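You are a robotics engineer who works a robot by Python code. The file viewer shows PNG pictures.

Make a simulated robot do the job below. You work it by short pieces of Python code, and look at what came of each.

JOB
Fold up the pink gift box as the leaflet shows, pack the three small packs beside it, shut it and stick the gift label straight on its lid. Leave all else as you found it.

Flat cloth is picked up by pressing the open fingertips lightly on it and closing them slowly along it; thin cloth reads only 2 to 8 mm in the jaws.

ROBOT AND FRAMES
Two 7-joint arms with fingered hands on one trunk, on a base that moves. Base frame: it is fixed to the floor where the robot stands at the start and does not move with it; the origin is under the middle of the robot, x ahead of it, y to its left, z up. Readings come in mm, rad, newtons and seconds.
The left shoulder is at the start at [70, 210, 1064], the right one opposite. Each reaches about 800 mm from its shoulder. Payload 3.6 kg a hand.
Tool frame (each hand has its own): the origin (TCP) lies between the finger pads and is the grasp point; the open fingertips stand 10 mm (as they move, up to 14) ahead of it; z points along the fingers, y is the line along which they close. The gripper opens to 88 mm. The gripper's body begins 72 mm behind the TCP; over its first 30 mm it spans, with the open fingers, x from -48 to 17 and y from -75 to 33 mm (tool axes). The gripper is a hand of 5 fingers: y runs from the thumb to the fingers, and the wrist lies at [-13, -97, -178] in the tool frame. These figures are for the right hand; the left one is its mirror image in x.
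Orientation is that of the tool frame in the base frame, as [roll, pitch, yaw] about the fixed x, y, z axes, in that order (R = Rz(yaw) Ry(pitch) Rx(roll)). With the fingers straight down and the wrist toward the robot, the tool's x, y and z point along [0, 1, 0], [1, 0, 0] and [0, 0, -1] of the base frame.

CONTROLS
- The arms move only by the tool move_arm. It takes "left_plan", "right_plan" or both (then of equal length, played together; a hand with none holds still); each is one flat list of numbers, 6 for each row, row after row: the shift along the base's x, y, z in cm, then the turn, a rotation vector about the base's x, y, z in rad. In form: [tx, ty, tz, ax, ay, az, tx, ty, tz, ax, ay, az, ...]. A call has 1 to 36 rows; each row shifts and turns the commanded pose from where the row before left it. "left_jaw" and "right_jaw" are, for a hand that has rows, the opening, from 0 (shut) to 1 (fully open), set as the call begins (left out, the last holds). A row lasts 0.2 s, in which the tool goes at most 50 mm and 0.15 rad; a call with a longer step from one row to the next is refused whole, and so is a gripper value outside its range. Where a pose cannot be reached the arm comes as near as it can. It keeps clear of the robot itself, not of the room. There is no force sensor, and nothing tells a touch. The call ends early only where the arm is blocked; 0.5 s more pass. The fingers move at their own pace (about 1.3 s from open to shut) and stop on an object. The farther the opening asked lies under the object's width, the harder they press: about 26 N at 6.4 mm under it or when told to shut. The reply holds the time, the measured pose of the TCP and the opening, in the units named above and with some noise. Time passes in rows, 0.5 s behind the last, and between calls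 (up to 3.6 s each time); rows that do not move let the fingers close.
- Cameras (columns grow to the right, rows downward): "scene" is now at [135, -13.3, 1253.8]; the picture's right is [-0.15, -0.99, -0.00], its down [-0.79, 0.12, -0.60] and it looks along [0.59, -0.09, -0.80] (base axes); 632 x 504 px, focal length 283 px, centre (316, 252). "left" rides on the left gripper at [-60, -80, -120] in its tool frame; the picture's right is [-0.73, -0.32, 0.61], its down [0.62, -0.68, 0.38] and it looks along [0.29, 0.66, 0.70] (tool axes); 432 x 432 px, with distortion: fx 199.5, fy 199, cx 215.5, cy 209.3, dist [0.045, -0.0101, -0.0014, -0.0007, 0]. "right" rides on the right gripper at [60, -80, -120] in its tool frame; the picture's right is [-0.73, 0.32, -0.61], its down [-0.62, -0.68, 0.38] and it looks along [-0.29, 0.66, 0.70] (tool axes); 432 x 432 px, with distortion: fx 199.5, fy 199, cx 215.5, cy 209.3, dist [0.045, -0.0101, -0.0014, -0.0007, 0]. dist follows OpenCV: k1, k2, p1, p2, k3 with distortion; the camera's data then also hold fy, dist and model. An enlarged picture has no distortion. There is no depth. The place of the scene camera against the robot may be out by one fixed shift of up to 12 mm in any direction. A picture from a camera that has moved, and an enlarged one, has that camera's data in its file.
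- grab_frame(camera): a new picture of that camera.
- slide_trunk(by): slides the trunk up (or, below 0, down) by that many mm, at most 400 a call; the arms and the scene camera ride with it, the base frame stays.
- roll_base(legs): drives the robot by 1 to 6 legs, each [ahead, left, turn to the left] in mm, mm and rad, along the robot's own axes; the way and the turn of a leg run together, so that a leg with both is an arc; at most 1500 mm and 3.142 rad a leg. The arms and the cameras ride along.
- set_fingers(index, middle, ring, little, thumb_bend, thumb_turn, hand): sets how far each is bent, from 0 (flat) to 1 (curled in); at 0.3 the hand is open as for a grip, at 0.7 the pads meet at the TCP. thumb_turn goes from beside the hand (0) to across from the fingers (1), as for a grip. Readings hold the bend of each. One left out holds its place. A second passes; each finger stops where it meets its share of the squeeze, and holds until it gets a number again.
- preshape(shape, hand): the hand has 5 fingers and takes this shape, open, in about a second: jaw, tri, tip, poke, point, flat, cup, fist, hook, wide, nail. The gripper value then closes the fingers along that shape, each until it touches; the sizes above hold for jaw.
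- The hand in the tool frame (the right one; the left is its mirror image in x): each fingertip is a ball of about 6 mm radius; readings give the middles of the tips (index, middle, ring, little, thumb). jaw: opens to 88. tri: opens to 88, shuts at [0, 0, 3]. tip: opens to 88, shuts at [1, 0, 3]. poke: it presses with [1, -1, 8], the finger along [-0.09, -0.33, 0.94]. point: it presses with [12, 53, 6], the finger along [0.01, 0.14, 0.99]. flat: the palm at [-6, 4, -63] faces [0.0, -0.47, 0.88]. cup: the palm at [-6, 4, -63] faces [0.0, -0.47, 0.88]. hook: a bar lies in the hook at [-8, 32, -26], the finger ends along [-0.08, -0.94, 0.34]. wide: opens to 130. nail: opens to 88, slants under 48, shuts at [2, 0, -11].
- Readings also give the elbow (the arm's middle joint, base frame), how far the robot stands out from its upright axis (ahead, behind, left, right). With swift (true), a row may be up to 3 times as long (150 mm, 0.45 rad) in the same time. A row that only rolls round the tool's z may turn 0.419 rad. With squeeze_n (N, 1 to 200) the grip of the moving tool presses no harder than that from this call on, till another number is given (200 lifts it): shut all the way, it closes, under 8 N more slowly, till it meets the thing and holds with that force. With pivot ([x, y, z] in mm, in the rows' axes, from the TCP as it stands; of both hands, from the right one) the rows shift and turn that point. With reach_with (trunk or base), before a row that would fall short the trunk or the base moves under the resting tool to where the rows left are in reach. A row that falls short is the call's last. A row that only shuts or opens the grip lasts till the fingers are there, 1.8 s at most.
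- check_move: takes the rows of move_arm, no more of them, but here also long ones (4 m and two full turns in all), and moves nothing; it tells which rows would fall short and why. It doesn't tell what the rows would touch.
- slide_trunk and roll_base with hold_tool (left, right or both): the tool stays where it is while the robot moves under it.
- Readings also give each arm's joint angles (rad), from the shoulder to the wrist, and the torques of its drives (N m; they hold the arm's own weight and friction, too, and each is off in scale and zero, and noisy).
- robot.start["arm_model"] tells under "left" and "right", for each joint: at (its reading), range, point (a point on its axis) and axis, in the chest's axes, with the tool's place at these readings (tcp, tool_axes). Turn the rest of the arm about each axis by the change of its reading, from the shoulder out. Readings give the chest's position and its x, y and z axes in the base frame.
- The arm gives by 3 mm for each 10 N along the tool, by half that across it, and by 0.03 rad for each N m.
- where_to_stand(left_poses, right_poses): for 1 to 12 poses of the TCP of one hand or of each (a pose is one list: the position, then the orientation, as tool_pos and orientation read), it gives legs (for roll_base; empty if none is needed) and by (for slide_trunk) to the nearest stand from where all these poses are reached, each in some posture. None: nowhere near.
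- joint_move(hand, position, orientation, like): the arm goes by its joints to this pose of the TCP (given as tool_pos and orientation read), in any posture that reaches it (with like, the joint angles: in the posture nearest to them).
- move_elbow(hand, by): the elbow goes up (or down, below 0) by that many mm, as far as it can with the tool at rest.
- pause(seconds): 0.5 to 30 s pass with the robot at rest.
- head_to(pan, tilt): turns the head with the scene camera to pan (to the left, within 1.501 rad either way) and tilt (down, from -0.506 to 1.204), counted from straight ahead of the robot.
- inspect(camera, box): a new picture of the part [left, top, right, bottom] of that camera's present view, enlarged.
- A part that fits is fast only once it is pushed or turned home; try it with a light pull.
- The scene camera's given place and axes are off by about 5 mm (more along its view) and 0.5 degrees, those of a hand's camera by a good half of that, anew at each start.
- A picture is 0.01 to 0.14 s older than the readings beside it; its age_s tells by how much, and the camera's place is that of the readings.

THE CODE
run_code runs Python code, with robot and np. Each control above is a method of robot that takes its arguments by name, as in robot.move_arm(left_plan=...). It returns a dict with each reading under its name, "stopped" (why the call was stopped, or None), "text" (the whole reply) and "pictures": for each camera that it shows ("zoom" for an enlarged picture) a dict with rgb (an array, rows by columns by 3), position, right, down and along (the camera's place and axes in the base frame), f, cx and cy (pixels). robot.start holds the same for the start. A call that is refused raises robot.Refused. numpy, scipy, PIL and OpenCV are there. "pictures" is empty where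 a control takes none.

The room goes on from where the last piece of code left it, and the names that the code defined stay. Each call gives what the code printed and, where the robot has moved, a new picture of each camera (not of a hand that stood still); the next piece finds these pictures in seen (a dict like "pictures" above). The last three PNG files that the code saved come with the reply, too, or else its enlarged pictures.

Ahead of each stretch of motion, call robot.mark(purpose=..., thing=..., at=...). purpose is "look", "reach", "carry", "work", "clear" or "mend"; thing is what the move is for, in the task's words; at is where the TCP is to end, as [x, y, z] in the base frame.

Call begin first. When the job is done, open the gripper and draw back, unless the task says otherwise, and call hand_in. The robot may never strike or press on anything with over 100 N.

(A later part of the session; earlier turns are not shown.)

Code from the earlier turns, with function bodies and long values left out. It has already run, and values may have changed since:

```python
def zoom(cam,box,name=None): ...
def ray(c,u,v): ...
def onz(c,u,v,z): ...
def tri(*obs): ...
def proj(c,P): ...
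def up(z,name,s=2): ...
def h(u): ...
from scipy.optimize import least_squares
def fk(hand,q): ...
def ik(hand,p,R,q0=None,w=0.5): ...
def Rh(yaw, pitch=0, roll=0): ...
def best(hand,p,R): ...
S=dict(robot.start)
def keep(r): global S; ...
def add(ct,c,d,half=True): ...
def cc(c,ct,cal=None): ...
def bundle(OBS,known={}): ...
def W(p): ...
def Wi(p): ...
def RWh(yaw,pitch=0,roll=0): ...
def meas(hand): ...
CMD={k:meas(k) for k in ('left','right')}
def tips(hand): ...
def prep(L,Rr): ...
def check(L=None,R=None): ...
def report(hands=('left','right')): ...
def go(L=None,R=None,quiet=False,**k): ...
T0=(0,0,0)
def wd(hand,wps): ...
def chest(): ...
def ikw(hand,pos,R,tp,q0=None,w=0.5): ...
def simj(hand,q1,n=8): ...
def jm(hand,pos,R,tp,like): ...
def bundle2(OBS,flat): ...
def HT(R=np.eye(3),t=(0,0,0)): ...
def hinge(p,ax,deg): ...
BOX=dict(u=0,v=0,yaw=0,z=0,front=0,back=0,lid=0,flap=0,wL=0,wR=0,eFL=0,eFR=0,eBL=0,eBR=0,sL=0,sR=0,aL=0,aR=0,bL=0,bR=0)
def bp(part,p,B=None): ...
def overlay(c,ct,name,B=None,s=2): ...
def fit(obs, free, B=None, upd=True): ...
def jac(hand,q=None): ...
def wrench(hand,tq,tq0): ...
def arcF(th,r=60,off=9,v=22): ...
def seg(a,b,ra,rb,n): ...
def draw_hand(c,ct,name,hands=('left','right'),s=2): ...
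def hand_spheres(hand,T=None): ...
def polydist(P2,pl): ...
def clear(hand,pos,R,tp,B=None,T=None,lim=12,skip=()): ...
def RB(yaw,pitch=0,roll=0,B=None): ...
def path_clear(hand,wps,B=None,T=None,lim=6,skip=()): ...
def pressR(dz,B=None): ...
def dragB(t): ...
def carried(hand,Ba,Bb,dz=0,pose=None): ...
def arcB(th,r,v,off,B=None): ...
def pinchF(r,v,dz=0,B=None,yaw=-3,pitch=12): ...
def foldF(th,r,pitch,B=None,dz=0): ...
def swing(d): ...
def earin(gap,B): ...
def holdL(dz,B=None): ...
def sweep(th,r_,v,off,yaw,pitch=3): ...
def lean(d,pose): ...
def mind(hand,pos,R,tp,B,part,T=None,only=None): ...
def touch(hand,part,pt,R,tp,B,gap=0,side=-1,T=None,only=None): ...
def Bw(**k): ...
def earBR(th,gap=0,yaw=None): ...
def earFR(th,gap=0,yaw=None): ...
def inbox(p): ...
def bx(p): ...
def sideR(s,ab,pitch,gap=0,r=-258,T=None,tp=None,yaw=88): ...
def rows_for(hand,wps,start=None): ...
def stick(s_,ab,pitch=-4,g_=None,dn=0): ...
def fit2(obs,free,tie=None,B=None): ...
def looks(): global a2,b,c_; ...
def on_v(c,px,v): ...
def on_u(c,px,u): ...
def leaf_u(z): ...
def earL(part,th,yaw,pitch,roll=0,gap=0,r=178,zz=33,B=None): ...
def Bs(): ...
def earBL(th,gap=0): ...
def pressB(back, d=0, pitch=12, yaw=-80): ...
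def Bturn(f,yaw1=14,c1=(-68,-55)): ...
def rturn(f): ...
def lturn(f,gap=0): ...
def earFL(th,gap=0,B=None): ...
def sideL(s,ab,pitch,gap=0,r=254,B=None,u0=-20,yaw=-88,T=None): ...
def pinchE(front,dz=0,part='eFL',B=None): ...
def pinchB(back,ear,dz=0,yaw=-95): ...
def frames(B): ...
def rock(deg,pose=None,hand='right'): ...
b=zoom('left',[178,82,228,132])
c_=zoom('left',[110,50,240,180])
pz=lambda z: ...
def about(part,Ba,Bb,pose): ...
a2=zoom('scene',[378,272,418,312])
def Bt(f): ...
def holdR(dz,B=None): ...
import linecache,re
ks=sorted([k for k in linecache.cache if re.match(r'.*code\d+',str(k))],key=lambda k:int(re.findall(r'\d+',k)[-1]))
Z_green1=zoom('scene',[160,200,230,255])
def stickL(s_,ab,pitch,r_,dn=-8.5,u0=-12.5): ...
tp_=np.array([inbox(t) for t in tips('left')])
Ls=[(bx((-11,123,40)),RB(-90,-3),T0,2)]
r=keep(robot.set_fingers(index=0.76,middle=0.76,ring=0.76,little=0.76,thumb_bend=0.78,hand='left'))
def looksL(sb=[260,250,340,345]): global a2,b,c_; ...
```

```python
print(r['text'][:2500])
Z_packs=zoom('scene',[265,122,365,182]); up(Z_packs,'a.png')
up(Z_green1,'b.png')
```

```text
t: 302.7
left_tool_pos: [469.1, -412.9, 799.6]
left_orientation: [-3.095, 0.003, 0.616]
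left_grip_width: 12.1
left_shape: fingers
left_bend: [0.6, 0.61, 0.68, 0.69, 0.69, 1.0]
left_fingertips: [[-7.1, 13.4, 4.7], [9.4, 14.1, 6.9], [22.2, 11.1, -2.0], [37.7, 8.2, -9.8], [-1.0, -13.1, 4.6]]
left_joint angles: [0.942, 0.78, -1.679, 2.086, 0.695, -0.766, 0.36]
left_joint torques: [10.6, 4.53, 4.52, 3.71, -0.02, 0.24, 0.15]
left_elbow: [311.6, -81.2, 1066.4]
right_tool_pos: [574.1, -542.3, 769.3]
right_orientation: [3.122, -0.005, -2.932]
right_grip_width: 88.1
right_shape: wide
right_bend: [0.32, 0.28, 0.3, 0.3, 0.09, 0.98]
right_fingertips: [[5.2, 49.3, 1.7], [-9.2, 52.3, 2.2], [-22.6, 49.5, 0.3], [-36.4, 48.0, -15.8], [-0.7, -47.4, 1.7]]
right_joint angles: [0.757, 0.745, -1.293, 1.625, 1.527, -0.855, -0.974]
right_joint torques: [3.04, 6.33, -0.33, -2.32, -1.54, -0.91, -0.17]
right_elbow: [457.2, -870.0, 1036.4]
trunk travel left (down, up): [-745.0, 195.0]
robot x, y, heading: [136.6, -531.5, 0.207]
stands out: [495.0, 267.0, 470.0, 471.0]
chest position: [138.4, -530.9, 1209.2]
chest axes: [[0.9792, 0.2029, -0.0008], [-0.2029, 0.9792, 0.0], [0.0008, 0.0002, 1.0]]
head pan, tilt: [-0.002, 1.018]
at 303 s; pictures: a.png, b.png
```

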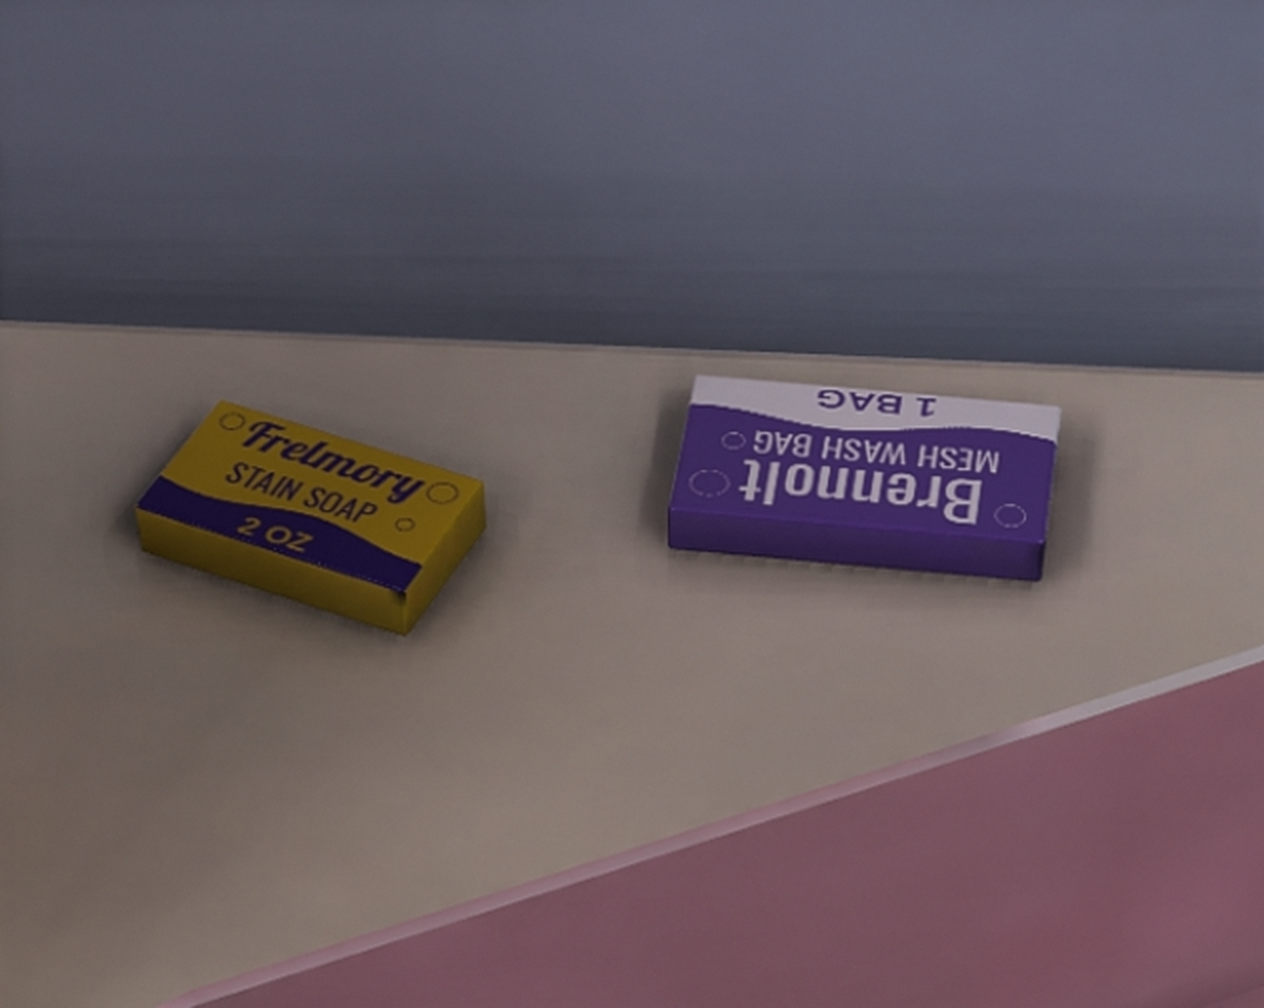

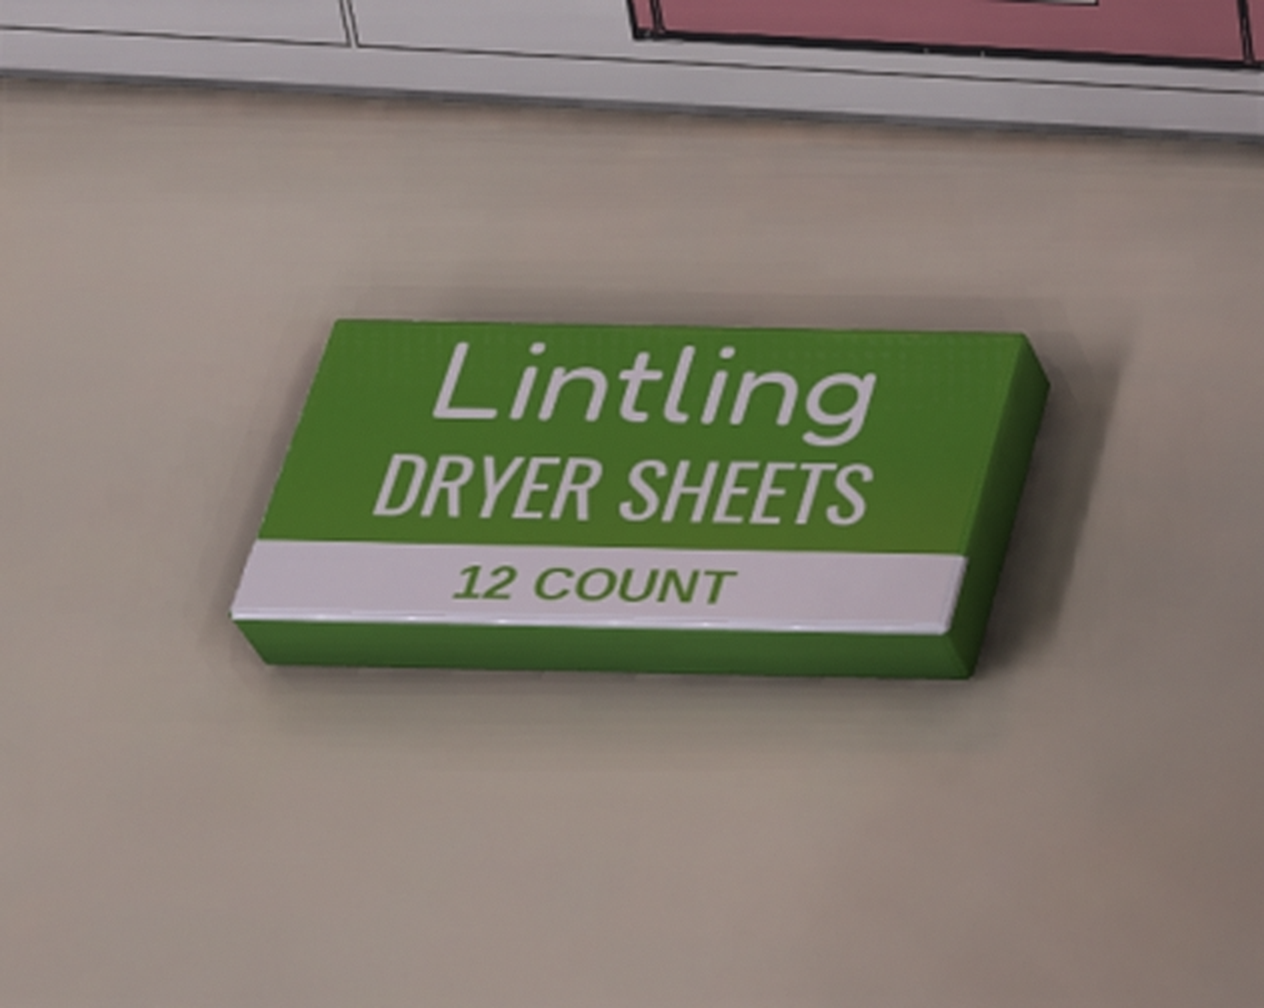

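```python
def fitpack(c,top,bot,x0,ct='scene',zt=760):
    c2=cc(c,ct); SG=[(1,1),(1,-1),(-1,-1),(-1,1)]  # far-left, far-right, near-right, near-left (a: depth, b: left)
    def P(x,i,t):
        u,v,yaw,a,b,hh=x; cy,sy=np.cos(np.radians(yaw)),np.sin(np.radians(yaw)); da,db=SG[i][0]*a/2,SG[i][1]*b/2
        return W([u+cy*da-sy*db,v+sy*da+cy*db,zt+(hh if t else 0)])
    def f(x):
        res=[]
        for d,t in ((top,1),(bot,0)):
            for i,px in d.items():
                Q=P(x,i,t); res+=list((proj(c2,Q)[0]-[h(px[0]),h(px[1])])/c2['f']*np.linalg.norm(Q-c2['position']))
        return np.array(res)
    s=least_squares(f,x0); print(s.x.round(1),'res',np.abs(s.fun).max().round(1)); return s.x
PY=fitpack(Z_packs,{0:(221,400),1:(484,477),2:(404,597),3:(136,511)},{1:(487,518),2:(407,635),3:(141,550)},[455,95,-25,50,80,20])
PP=fitpack(Z_packs,{0:(696,374),1:(1061,405),2:(1043,542),3:(670,508)},{2:(1039,581),3:(668,547)},[460,-55,0,52,98,15])
PG=fitpack(Z_green1,{0:(336,318),1:(1026,333),2:(946,633),3:(229,615)},{1:(1050,384),2:(972,679),3:(268,663)},[136,341,0,57,108,15])
cs=cc(robot.grab_frame(camera='scene')['pictures']['scene'],'scene')
for px in [(263,411),(272,400),(285,396),(350,396),(362,400),(372,411)]: print(px,[Wi(onz(cs,*px,zz)).round() for zz in (150,250,350)])
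for px in [(353,350),(128,333)]: print(Wi(onz(cs,*px,0)).round())
for px in [(262,163),(260,180),(250,207),(241,91),(74,85),(110,201)]: print(px,Wi(onz(cs,*px,761)).round())
print([Wi(onz(cc(Z_packs,'scene'),h(x),h(y),760)).round() for x,y in ((10,322),(1250,372))])
```

```text
[447.9  92.4 -23.8  49.7  79.1  12.8] res 0.7
[464.1 -55.8  -7.7  55.6  99.4  12.7] res 0.3
[135.8 339.5  -1.4  57.2 109.2  12.9] res 0.3
(263, 411) [array([-289.,  207.,  150.]), array([-293.,  190.,  250.]), array([-296.,  174.,  350.])]
(272, 400) [array([-251.,  175.,  150.]), array([-258.,  161.,  250.]), array([-265.,  147.,  350.])]
(285, 396) [array([-236.,  125.,  150.]), array([-244.,  115.,  250.]), array([-253.,  105.,  350.])]
(350, 396) [array([-235., -133.,  150.]), array([-244., -122.,  250.]), array([-252., -112.,  350.])]
(362, 400) [array([-249., -179.,  150.]), array([-256., -165.,  250.]), array([-263., -151.,  350.])]
(372, 411) [array([-287., -215.,  150.]), array([-291., -198.,  250.]), array([-295., -181.,  350.])]
[ -26. -175.    0.]
[ 52. 935.   0.]
(262, 163) [404. 182. 761.]
(260, 180) [326. 180. 761.]
(250, 207) [214. 198. 761.]
(241, 91) [834. 313. 761.]
(74, 85) [ 879. 1022.  761.]
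(110, 201) [237. 622. 761.]
[array([537., 183., 760.]), array([ 516., -165.,  760.])]
at 303 s; pictures: none, as the robot has not moved
```

```python
cs=robot.grab_frame(camera='scene')['pictures']['scene']
z=zoom('scene',[200,140,440,380])
BOX.update(u=-52.8,v=-55.5,yaw=23.7)
overlay(z,'scene','a.png')
B0=dict(BOX); tgt=dict(u=2,v=60,yaw=-3)
ts=[0.08,0.24,0.42,0.6,0.78,0.93,1.0]
Bs_=[Bw(**{k:B0[k]+(tgt[k]-B0[k])*t for k in tgt}) for t in ts]
Lw=[(*carried('left',B0,B_,dz=-1.5),1) for B_ in Bs_]; Rw=[(*carried('right',B0,B_,dz=1.5),1) for B_ in Bs_]
check(Lw,Rw); print(wd('left',Lw),wd('right',Rw))
```

```text
7 rows: every row is in reach
left fingertips at the last pose, as now bent (base frame): [[546.0, -277.0, 795.0], [561.0, -275.0, 794.0], [574.0, -270.0, 802.0], [588.0, -265.0, 810.0], [546.0, -250.0, 797.0]]
right fingertips at the last pose, as now bent (base frame): [[590.0, -380.0, 762.0], [605.0, -380.0, 762.0], [617.0, -386.0, 763.0], [630.0, -392.0, 779.0], [571.0, -474.0, 761.0]]
[357. 372. 391. 413. 437. 458. 468.] [454. 454. 454. 456. 458. 461. 463.]
at 303 s; pictures: scene, a.png
```

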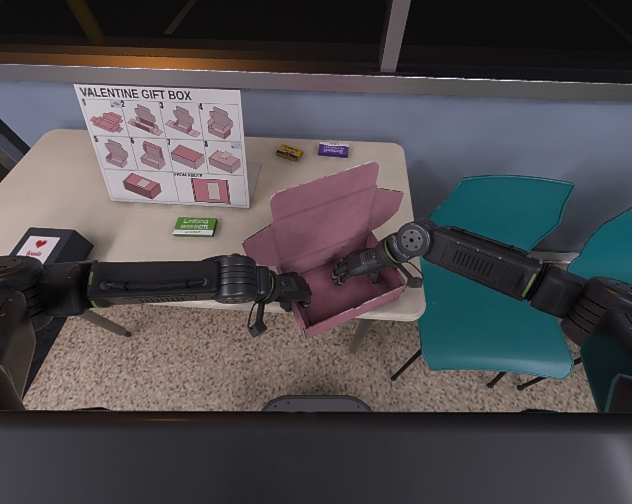

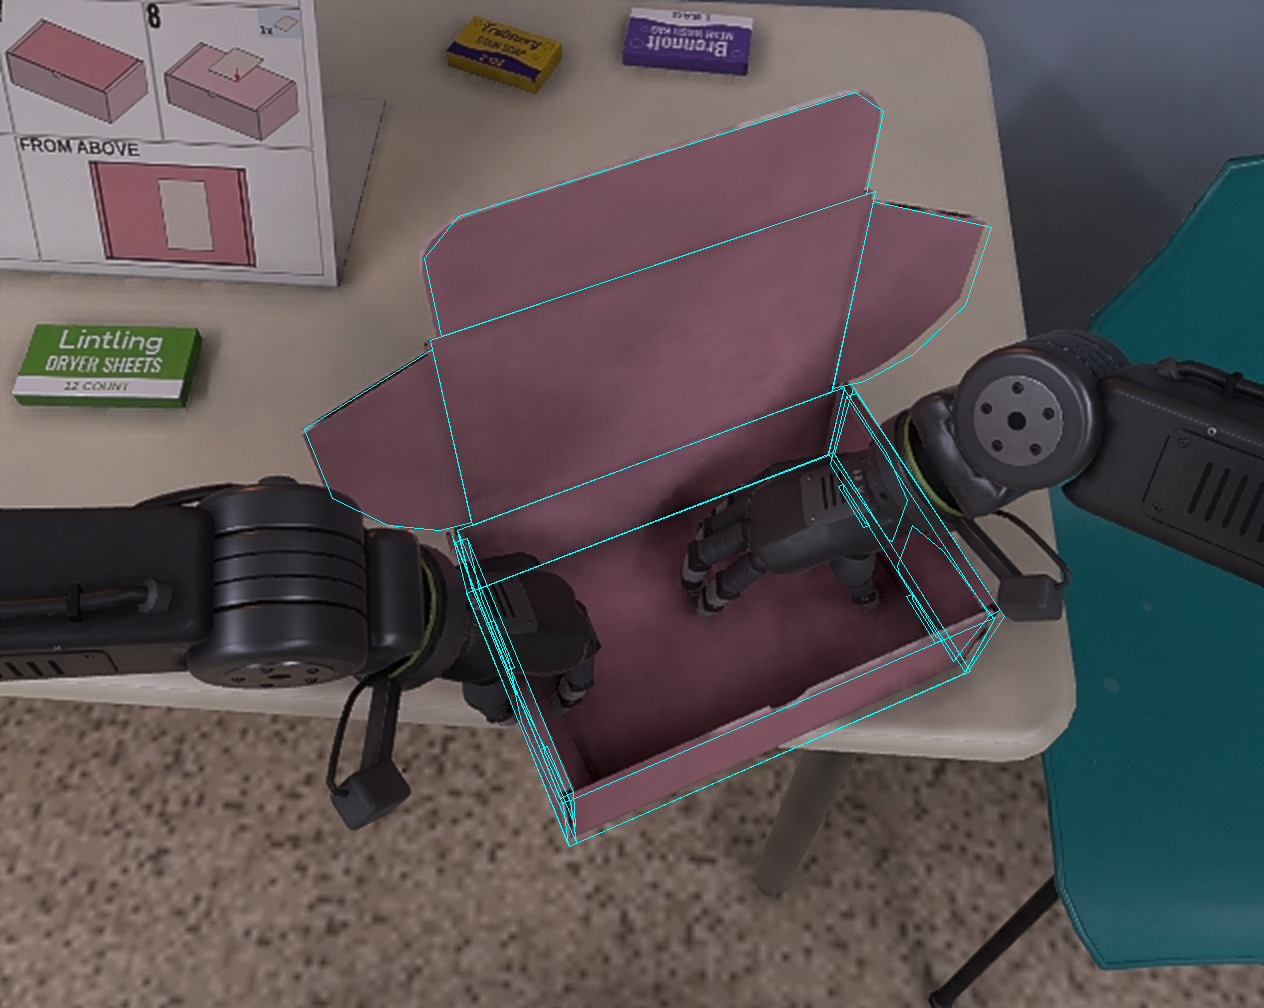

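```python
robot.mark(purpose='carry',thing='pink gift box (back onto the table)',at=W(Lw[-1][0]).tolist())
r=go(Lw,Rw)
BOX.update(tgt)
print([inbox(t).round(1) for t in tips('left')],[inbox(t).round(1) for t in tips('right')])
z=zoom('scene',[160,110,400,340]); overlay(z,'scene','a.png')
b=zoom('left',[200,110,330,240]); up(b,'b.png')
c_=zoom('right',[140,20,320,200]); overlay(c_,'right','c.png')
```

```text
left tcp [ -3.9 179.6 800.1] err [-0.8  0.3 -1.4] rot [-0.4  0.2 -0.2] w 11.8 elbow [-192.4  426.9 1113.9]
   tips [[-11.8, 166.8, 794.8], [4.6, 165.3, 792.5], [17.6, 167.2, 801.5], [33.3, 169.0, 810.1], [-4.2, 192.5, 796.3]]
   q [1.148, 0.864, -1.698, 1.552, 1.911, -0.813, -1.229] tq [12.47, 5.77, 4.72, -0.42, 0.05, 0.27, 0.09] bend [0.6, 0.61, 0.68, 0.69, 0.69, 1.0]
right tcp [ -2.3  16.  770.7] err [0.7 2.9 4.4] rot [ 1.1 -0.3  0.2] w 88.0 elbow [-197.3 -321.7 1003.7]
   tips [[14.6, 62.6, 770.0], [29.2, 59.1, 770.4], [39.7, 50.6, 771.3], [51.4, 42.9, 787.3], [-21.4, -28.2, 767.6]]
   q [0.723, 0.464, -1.274, 1.59, 0.881, -0.792, -0.084] tq [3.72, 3.01, 0.16, -0.33, -0.13, -1.56, -0.05] bend [0.32, 0.28, 0.3, 0.3, 0.08, 0.98]
[array([-19.4, 106. ,  31.8]), array([ -2.9, 105.3,  29.5]), array([ 10. , 107.8,  38.5]), array([ 25.6, 110.5,  47.1]), array([-13.2, 132. ,  33.3])] [array([12.5,  3.3,  7. ]), array([27.2,  0.5,  7.4]), array([38.1, -7.4,  8.3]), array([ 50.2, -14.5,  24.3]), array([-18.8, -89.3,   4.6])]
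at 305 s; pictures: scene, right, left, a.png, b.png, c.png
```

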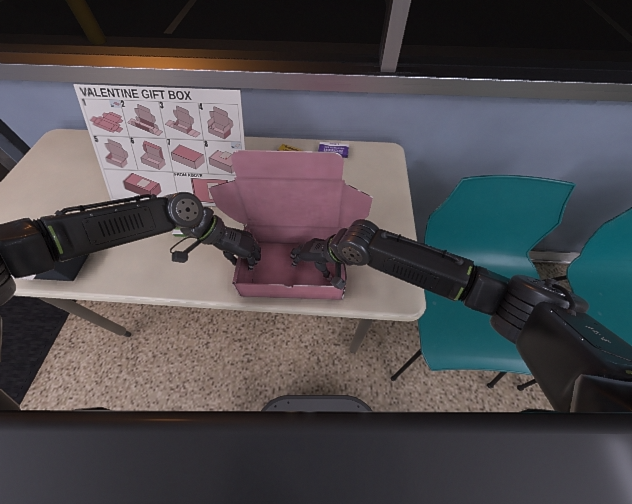

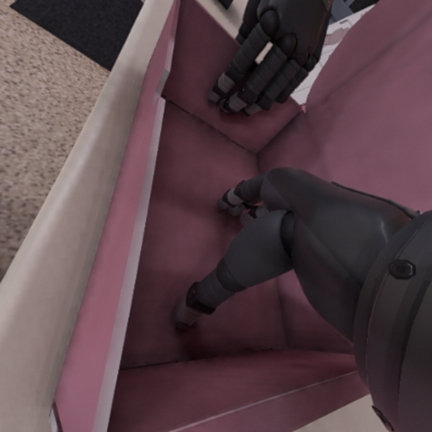

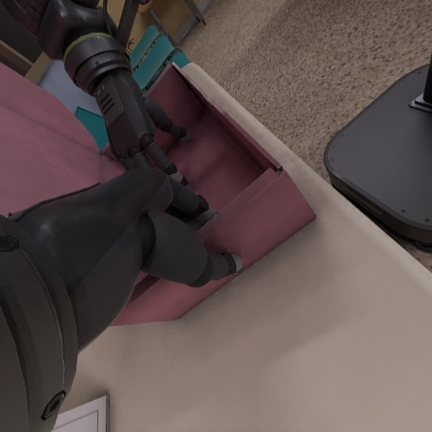

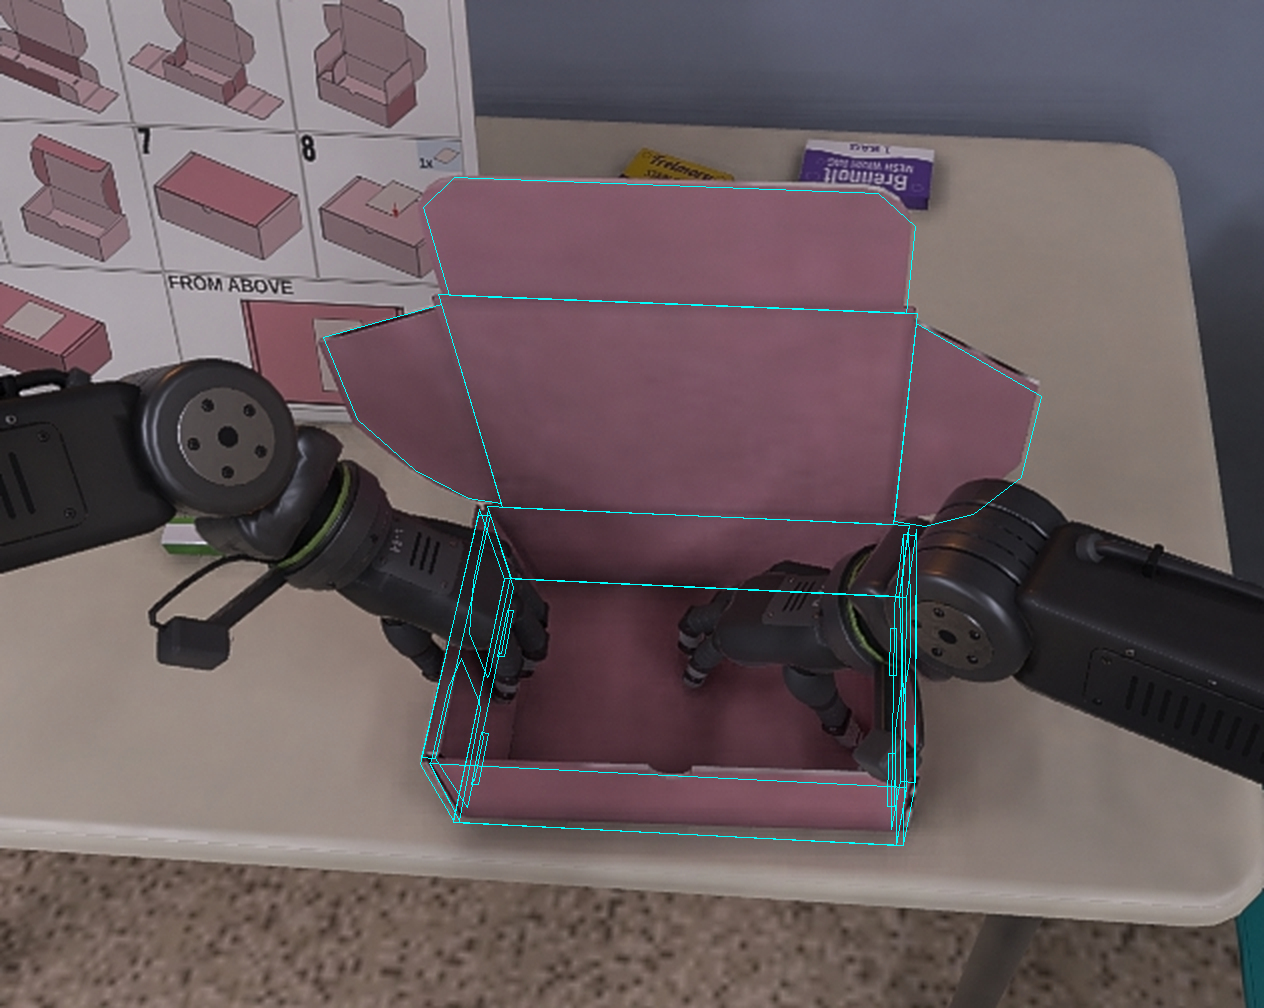

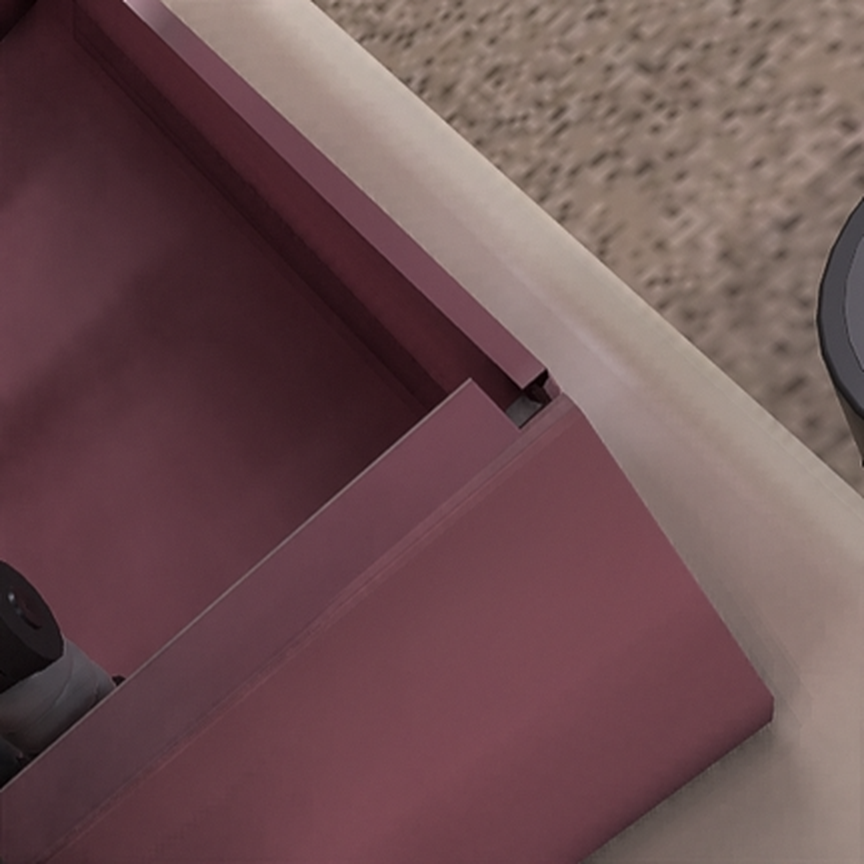

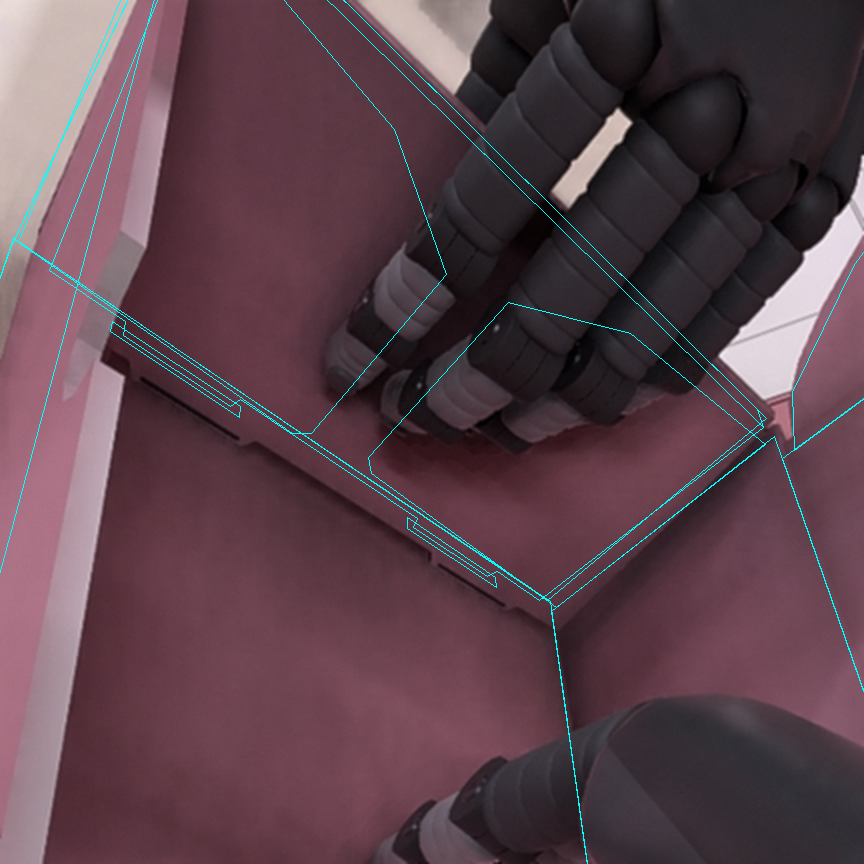

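```python
c1=zoom('right',[155,80,275,170]); up(c1,'a.png')
c2=zoom('scene',[222,240,282,304]); up(c2,'b.png')
c3=zoom('left',[250,140,330,220]); up(c3,'c.png')
print(S['left_fingertips'])
```

```text
[[-7.1, 13.4, 4.7], [9.4, 14.1, 6.9], [22.2, 11.1, -2.0], [37.8, 8.0, -10.5], [-1.0, -12.7, 4.4]]
at 305 s; pictures: a.png, b.png, c.png
```

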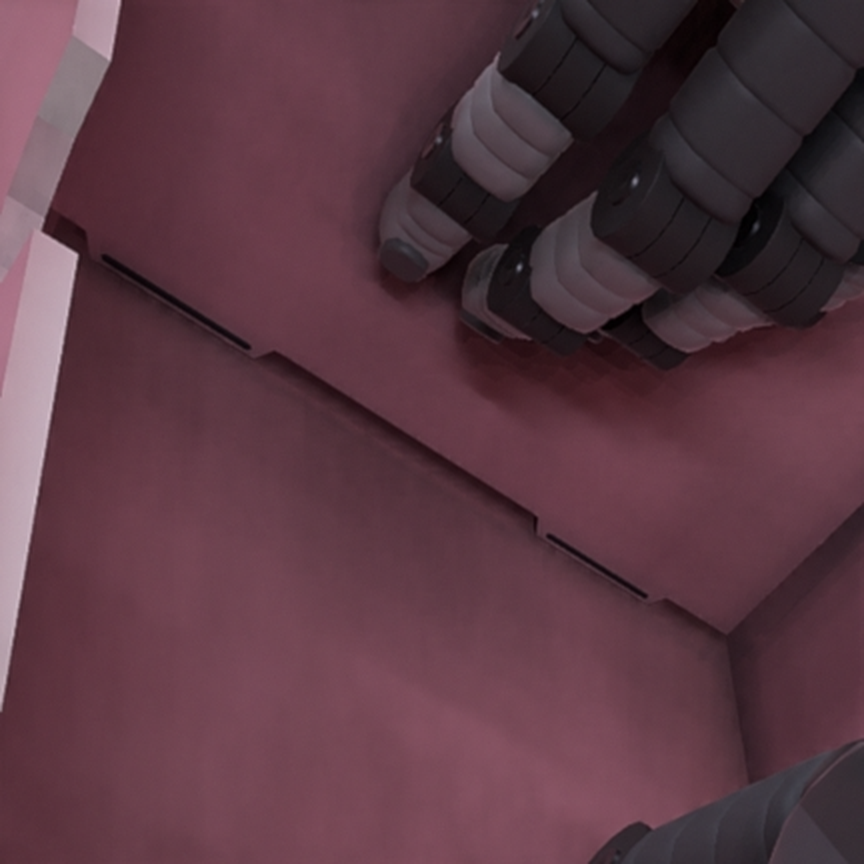

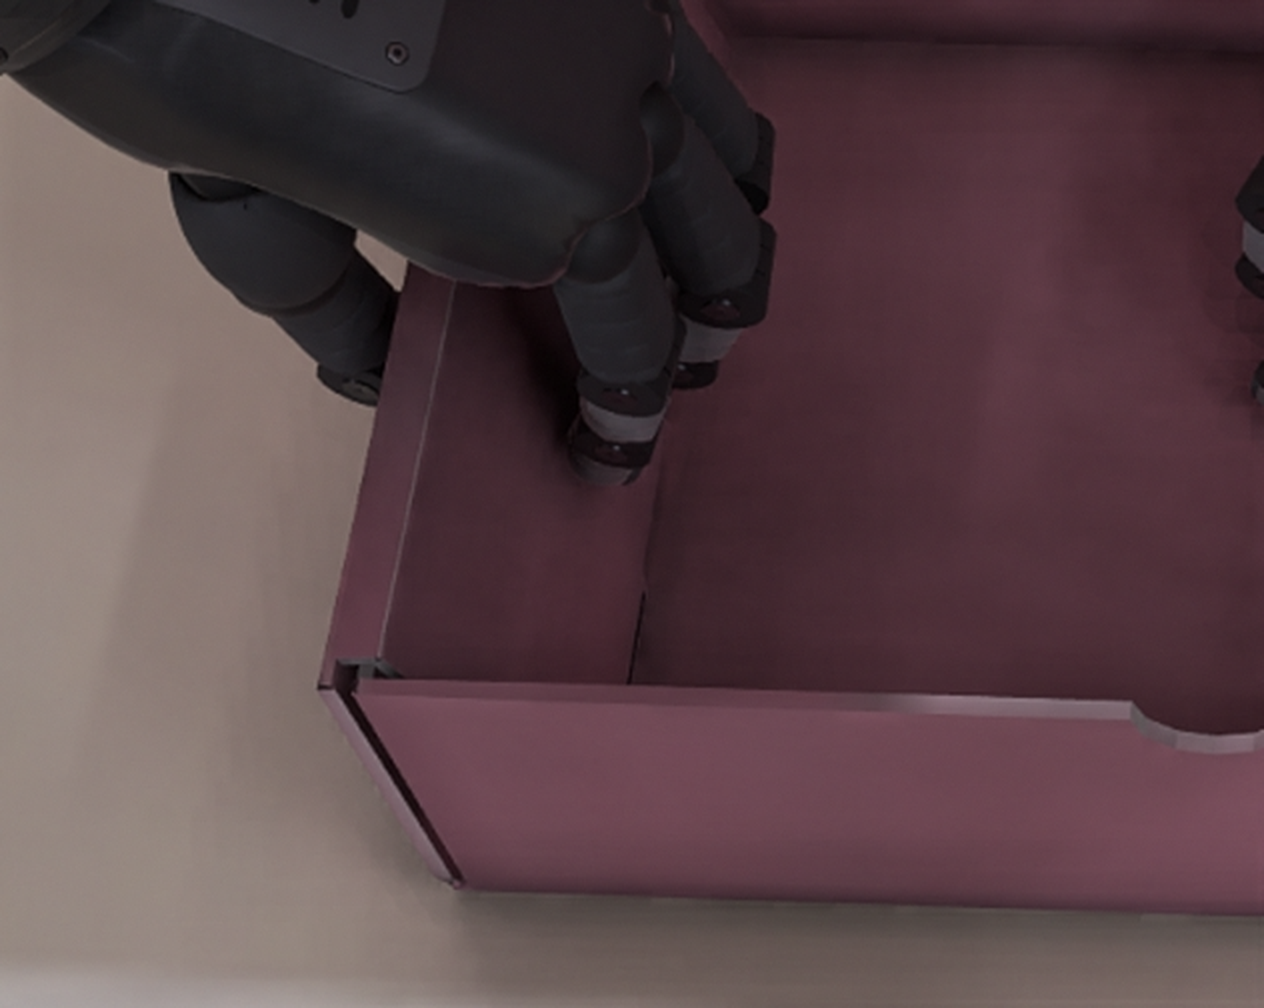

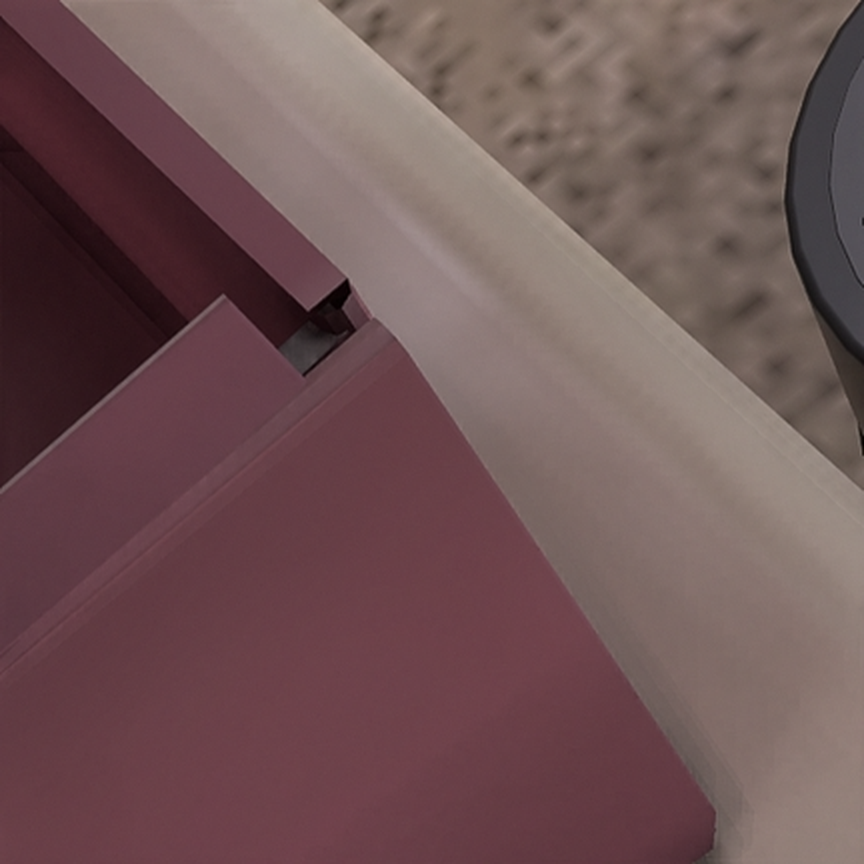

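```python
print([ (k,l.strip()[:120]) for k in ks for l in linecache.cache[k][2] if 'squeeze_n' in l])
pl,Rl=CMD['left']; tpc=np.array([0,0.5,4.5]); pc=Wi(pl+Rl@tpc); print(inbox(pc))
Lw=[(pc+[0,0,1],RB(-90,8),tpc,3)]
robot.mark(purpose='work',thing='left side wall: bring the tabs to their slots',at=(W(Lw[-1][0])-Lw[-1][1]@tpc).tolist())
r=go(Lw,None)
print(S['left_fingertips'])
r=keep(robot.set_fingers(index=0.85,middle=0.85,ring=0.85,little=0.8,hand='left')); report(('left',))
print(S['left_fingertips'],[inbox(t).round(1) for t in tips('left')])
def lk():
    global c1,c2,c3
    c1=zoom('right',[155,60,295,170]); up(c1,'a.png')
    c2=zoom('scene',[222,240,282,304]); up(c2,'b.png')
    c3=zoom('left',[220,120,340,240]); up(c3,'c.png')
lk()
```

```text
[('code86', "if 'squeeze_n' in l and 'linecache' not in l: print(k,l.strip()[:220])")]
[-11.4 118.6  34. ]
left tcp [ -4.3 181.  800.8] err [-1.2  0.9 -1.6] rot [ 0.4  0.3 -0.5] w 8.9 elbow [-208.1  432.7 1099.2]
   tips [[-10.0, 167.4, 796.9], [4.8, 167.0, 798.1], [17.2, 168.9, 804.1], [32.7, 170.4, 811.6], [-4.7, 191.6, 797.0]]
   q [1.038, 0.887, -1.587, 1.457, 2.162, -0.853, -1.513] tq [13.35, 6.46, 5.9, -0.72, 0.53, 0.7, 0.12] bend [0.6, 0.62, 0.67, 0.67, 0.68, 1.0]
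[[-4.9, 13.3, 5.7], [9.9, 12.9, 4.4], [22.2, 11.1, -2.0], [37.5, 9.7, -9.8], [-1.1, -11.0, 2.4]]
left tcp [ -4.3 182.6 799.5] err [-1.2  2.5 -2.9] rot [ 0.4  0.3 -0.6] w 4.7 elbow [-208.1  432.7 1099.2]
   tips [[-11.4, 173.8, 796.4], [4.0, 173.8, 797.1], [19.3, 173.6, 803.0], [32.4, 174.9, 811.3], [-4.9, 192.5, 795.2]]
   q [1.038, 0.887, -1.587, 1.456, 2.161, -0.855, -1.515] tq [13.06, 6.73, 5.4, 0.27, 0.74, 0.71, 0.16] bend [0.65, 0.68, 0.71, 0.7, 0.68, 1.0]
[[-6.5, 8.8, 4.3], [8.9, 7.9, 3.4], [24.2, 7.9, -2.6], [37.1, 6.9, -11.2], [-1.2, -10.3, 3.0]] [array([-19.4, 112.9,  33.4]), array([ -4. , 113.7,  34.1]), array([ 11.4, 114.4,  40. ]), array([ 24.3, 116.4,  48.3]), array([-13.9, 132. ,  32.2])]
at 307 s; pictures: scene, left, a.png, b.png, c.png
```

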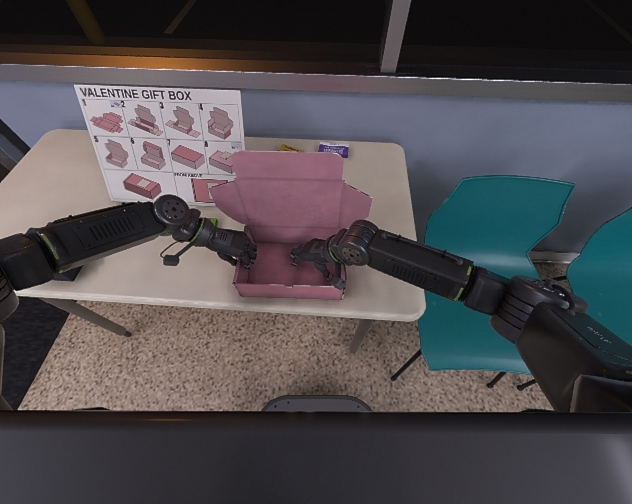

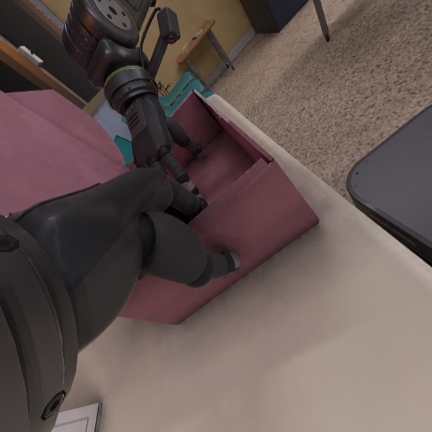

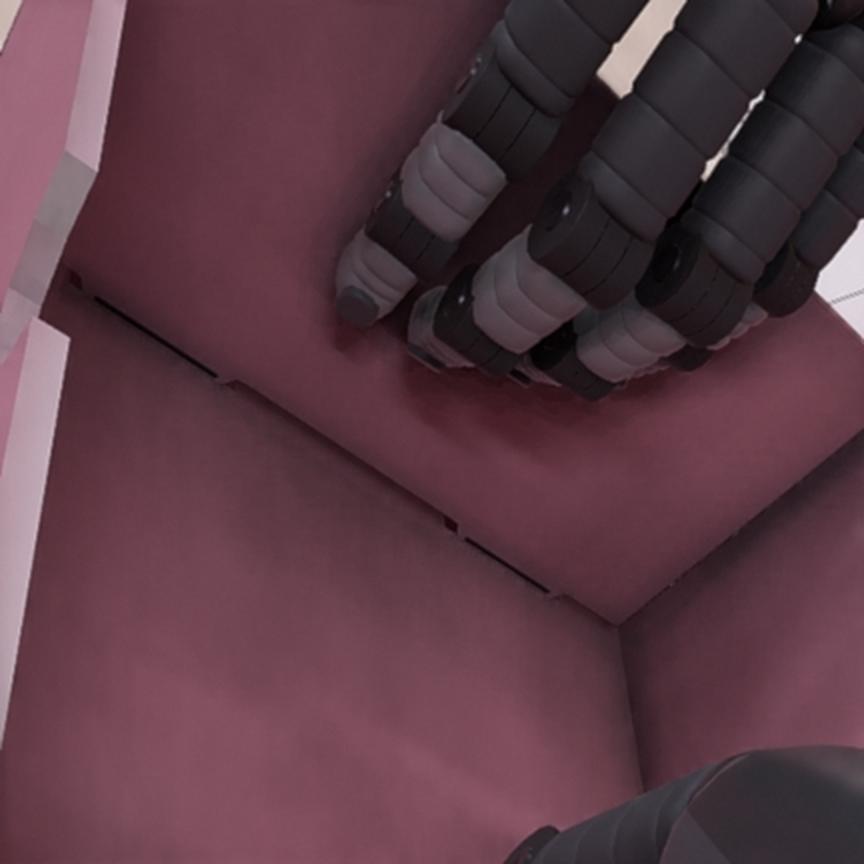

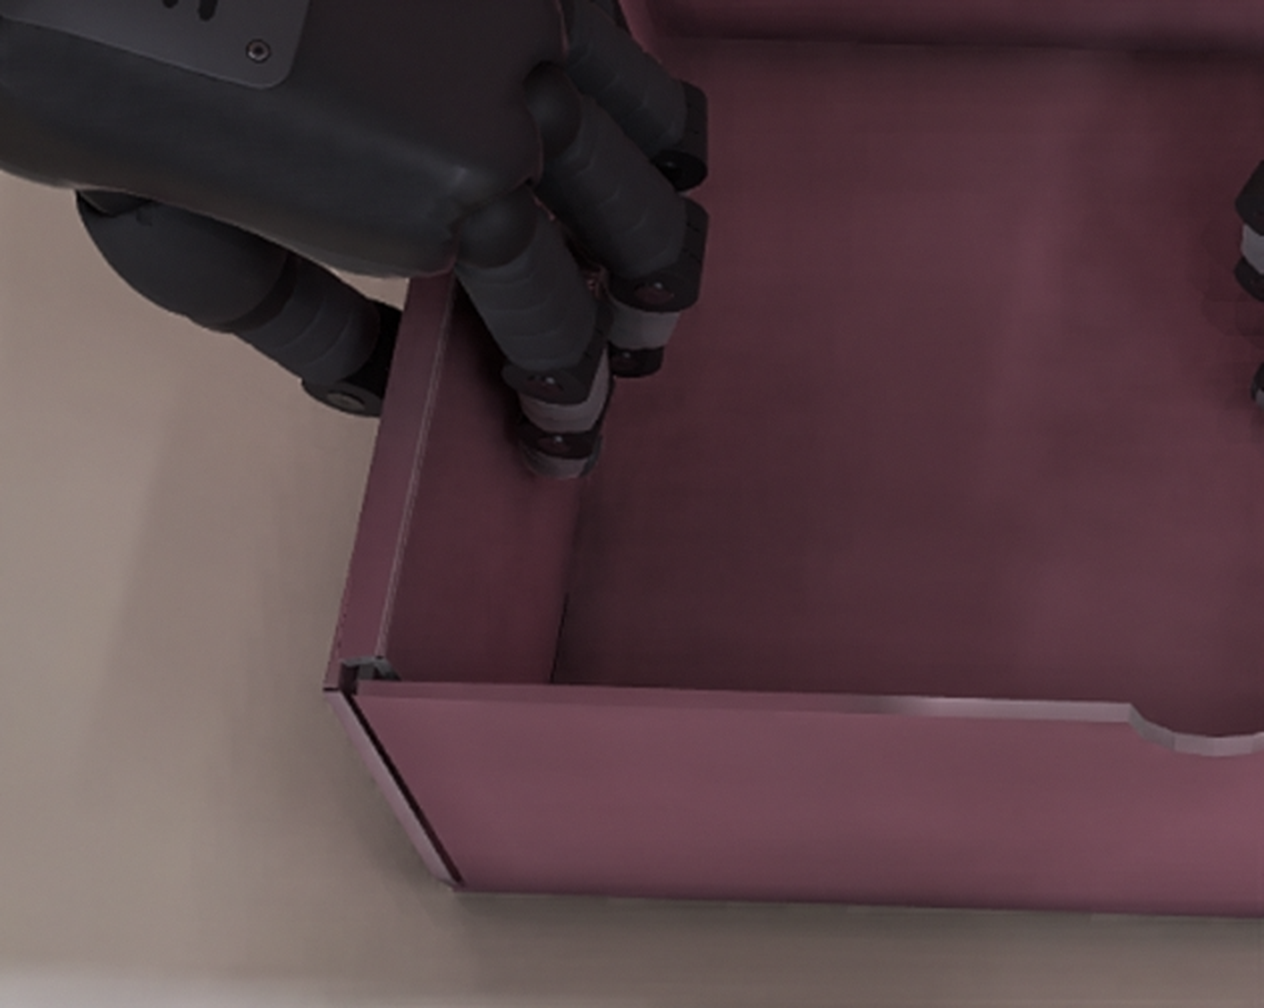

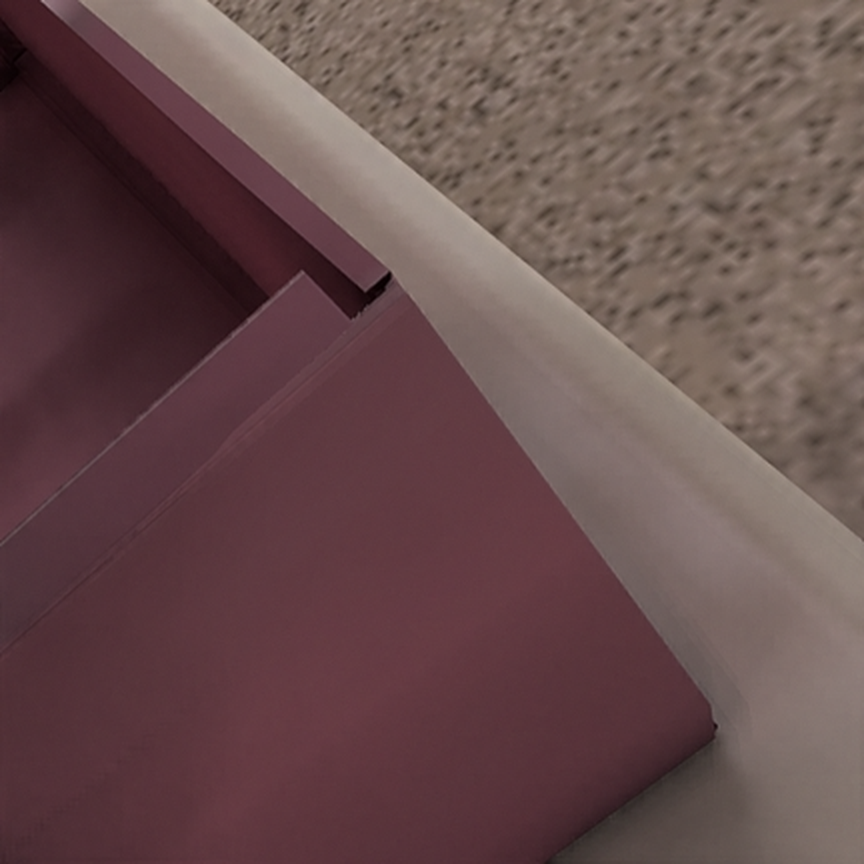

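```python
tq0L=np.array(S['left_joint torques'])
Lw=[(pc+[0,1.5,-4],RB(-90,1),tpc,2),(pc+[0,1.5,-10],RB(-90,-6),tpc,2)]
robot.mark(purpose='work',thing='left side wall: press the tabs into their slots',at=(W(Lw[-1][0])-Lw[-1][1]@tpc).tolist())
r=go(Lw,None)
print(S['left_fingertips'],[inbox(t).round(1) for t in tips('left')])
lk()
```

```text
left tcp [ -3.3 180.3 796.2] err [-0.1 -0.2  4.7] rot [-0.5 -0.4 -0.4] w 4.1 elbow [-184.7  423.1 1120.2]
   tips [[-9.2, 172.8, 791.6], [5.4, 172.3, 793.5], [19.8, 172.4, 799.6], [32.9, 172.7, 808.3], [-3.9, 190.9, 794.2]]
   q [1.197, 0.843, -1.77, 1.553, 1.871, -0.787, -1.176] tq [7.6, 4.48, 0.06, -2.03, -0.74, 0.53, 0.18] bend [0.66, 0.7, 0.72, 0.72, 0.68, 1.0]
[[-5.5, 8.2, 3.8], [9.1, 7.7, 2.0], [23.5, 6.2, -3.8], [36.7, 4.3, -12.3], [-1.2, -10.3, 3.0]] [array([-17.1, 112.1,  28.6]), array([ -2.5, 112.3,  30.5]), array([ 11.8, 113.1,  36.6]), array([ 25. , 114.1,  45.3]), array([-12.7, 130.4,  31.2])]
at 308 s; pictures: scene, left, a.png, b.png, c.png
```

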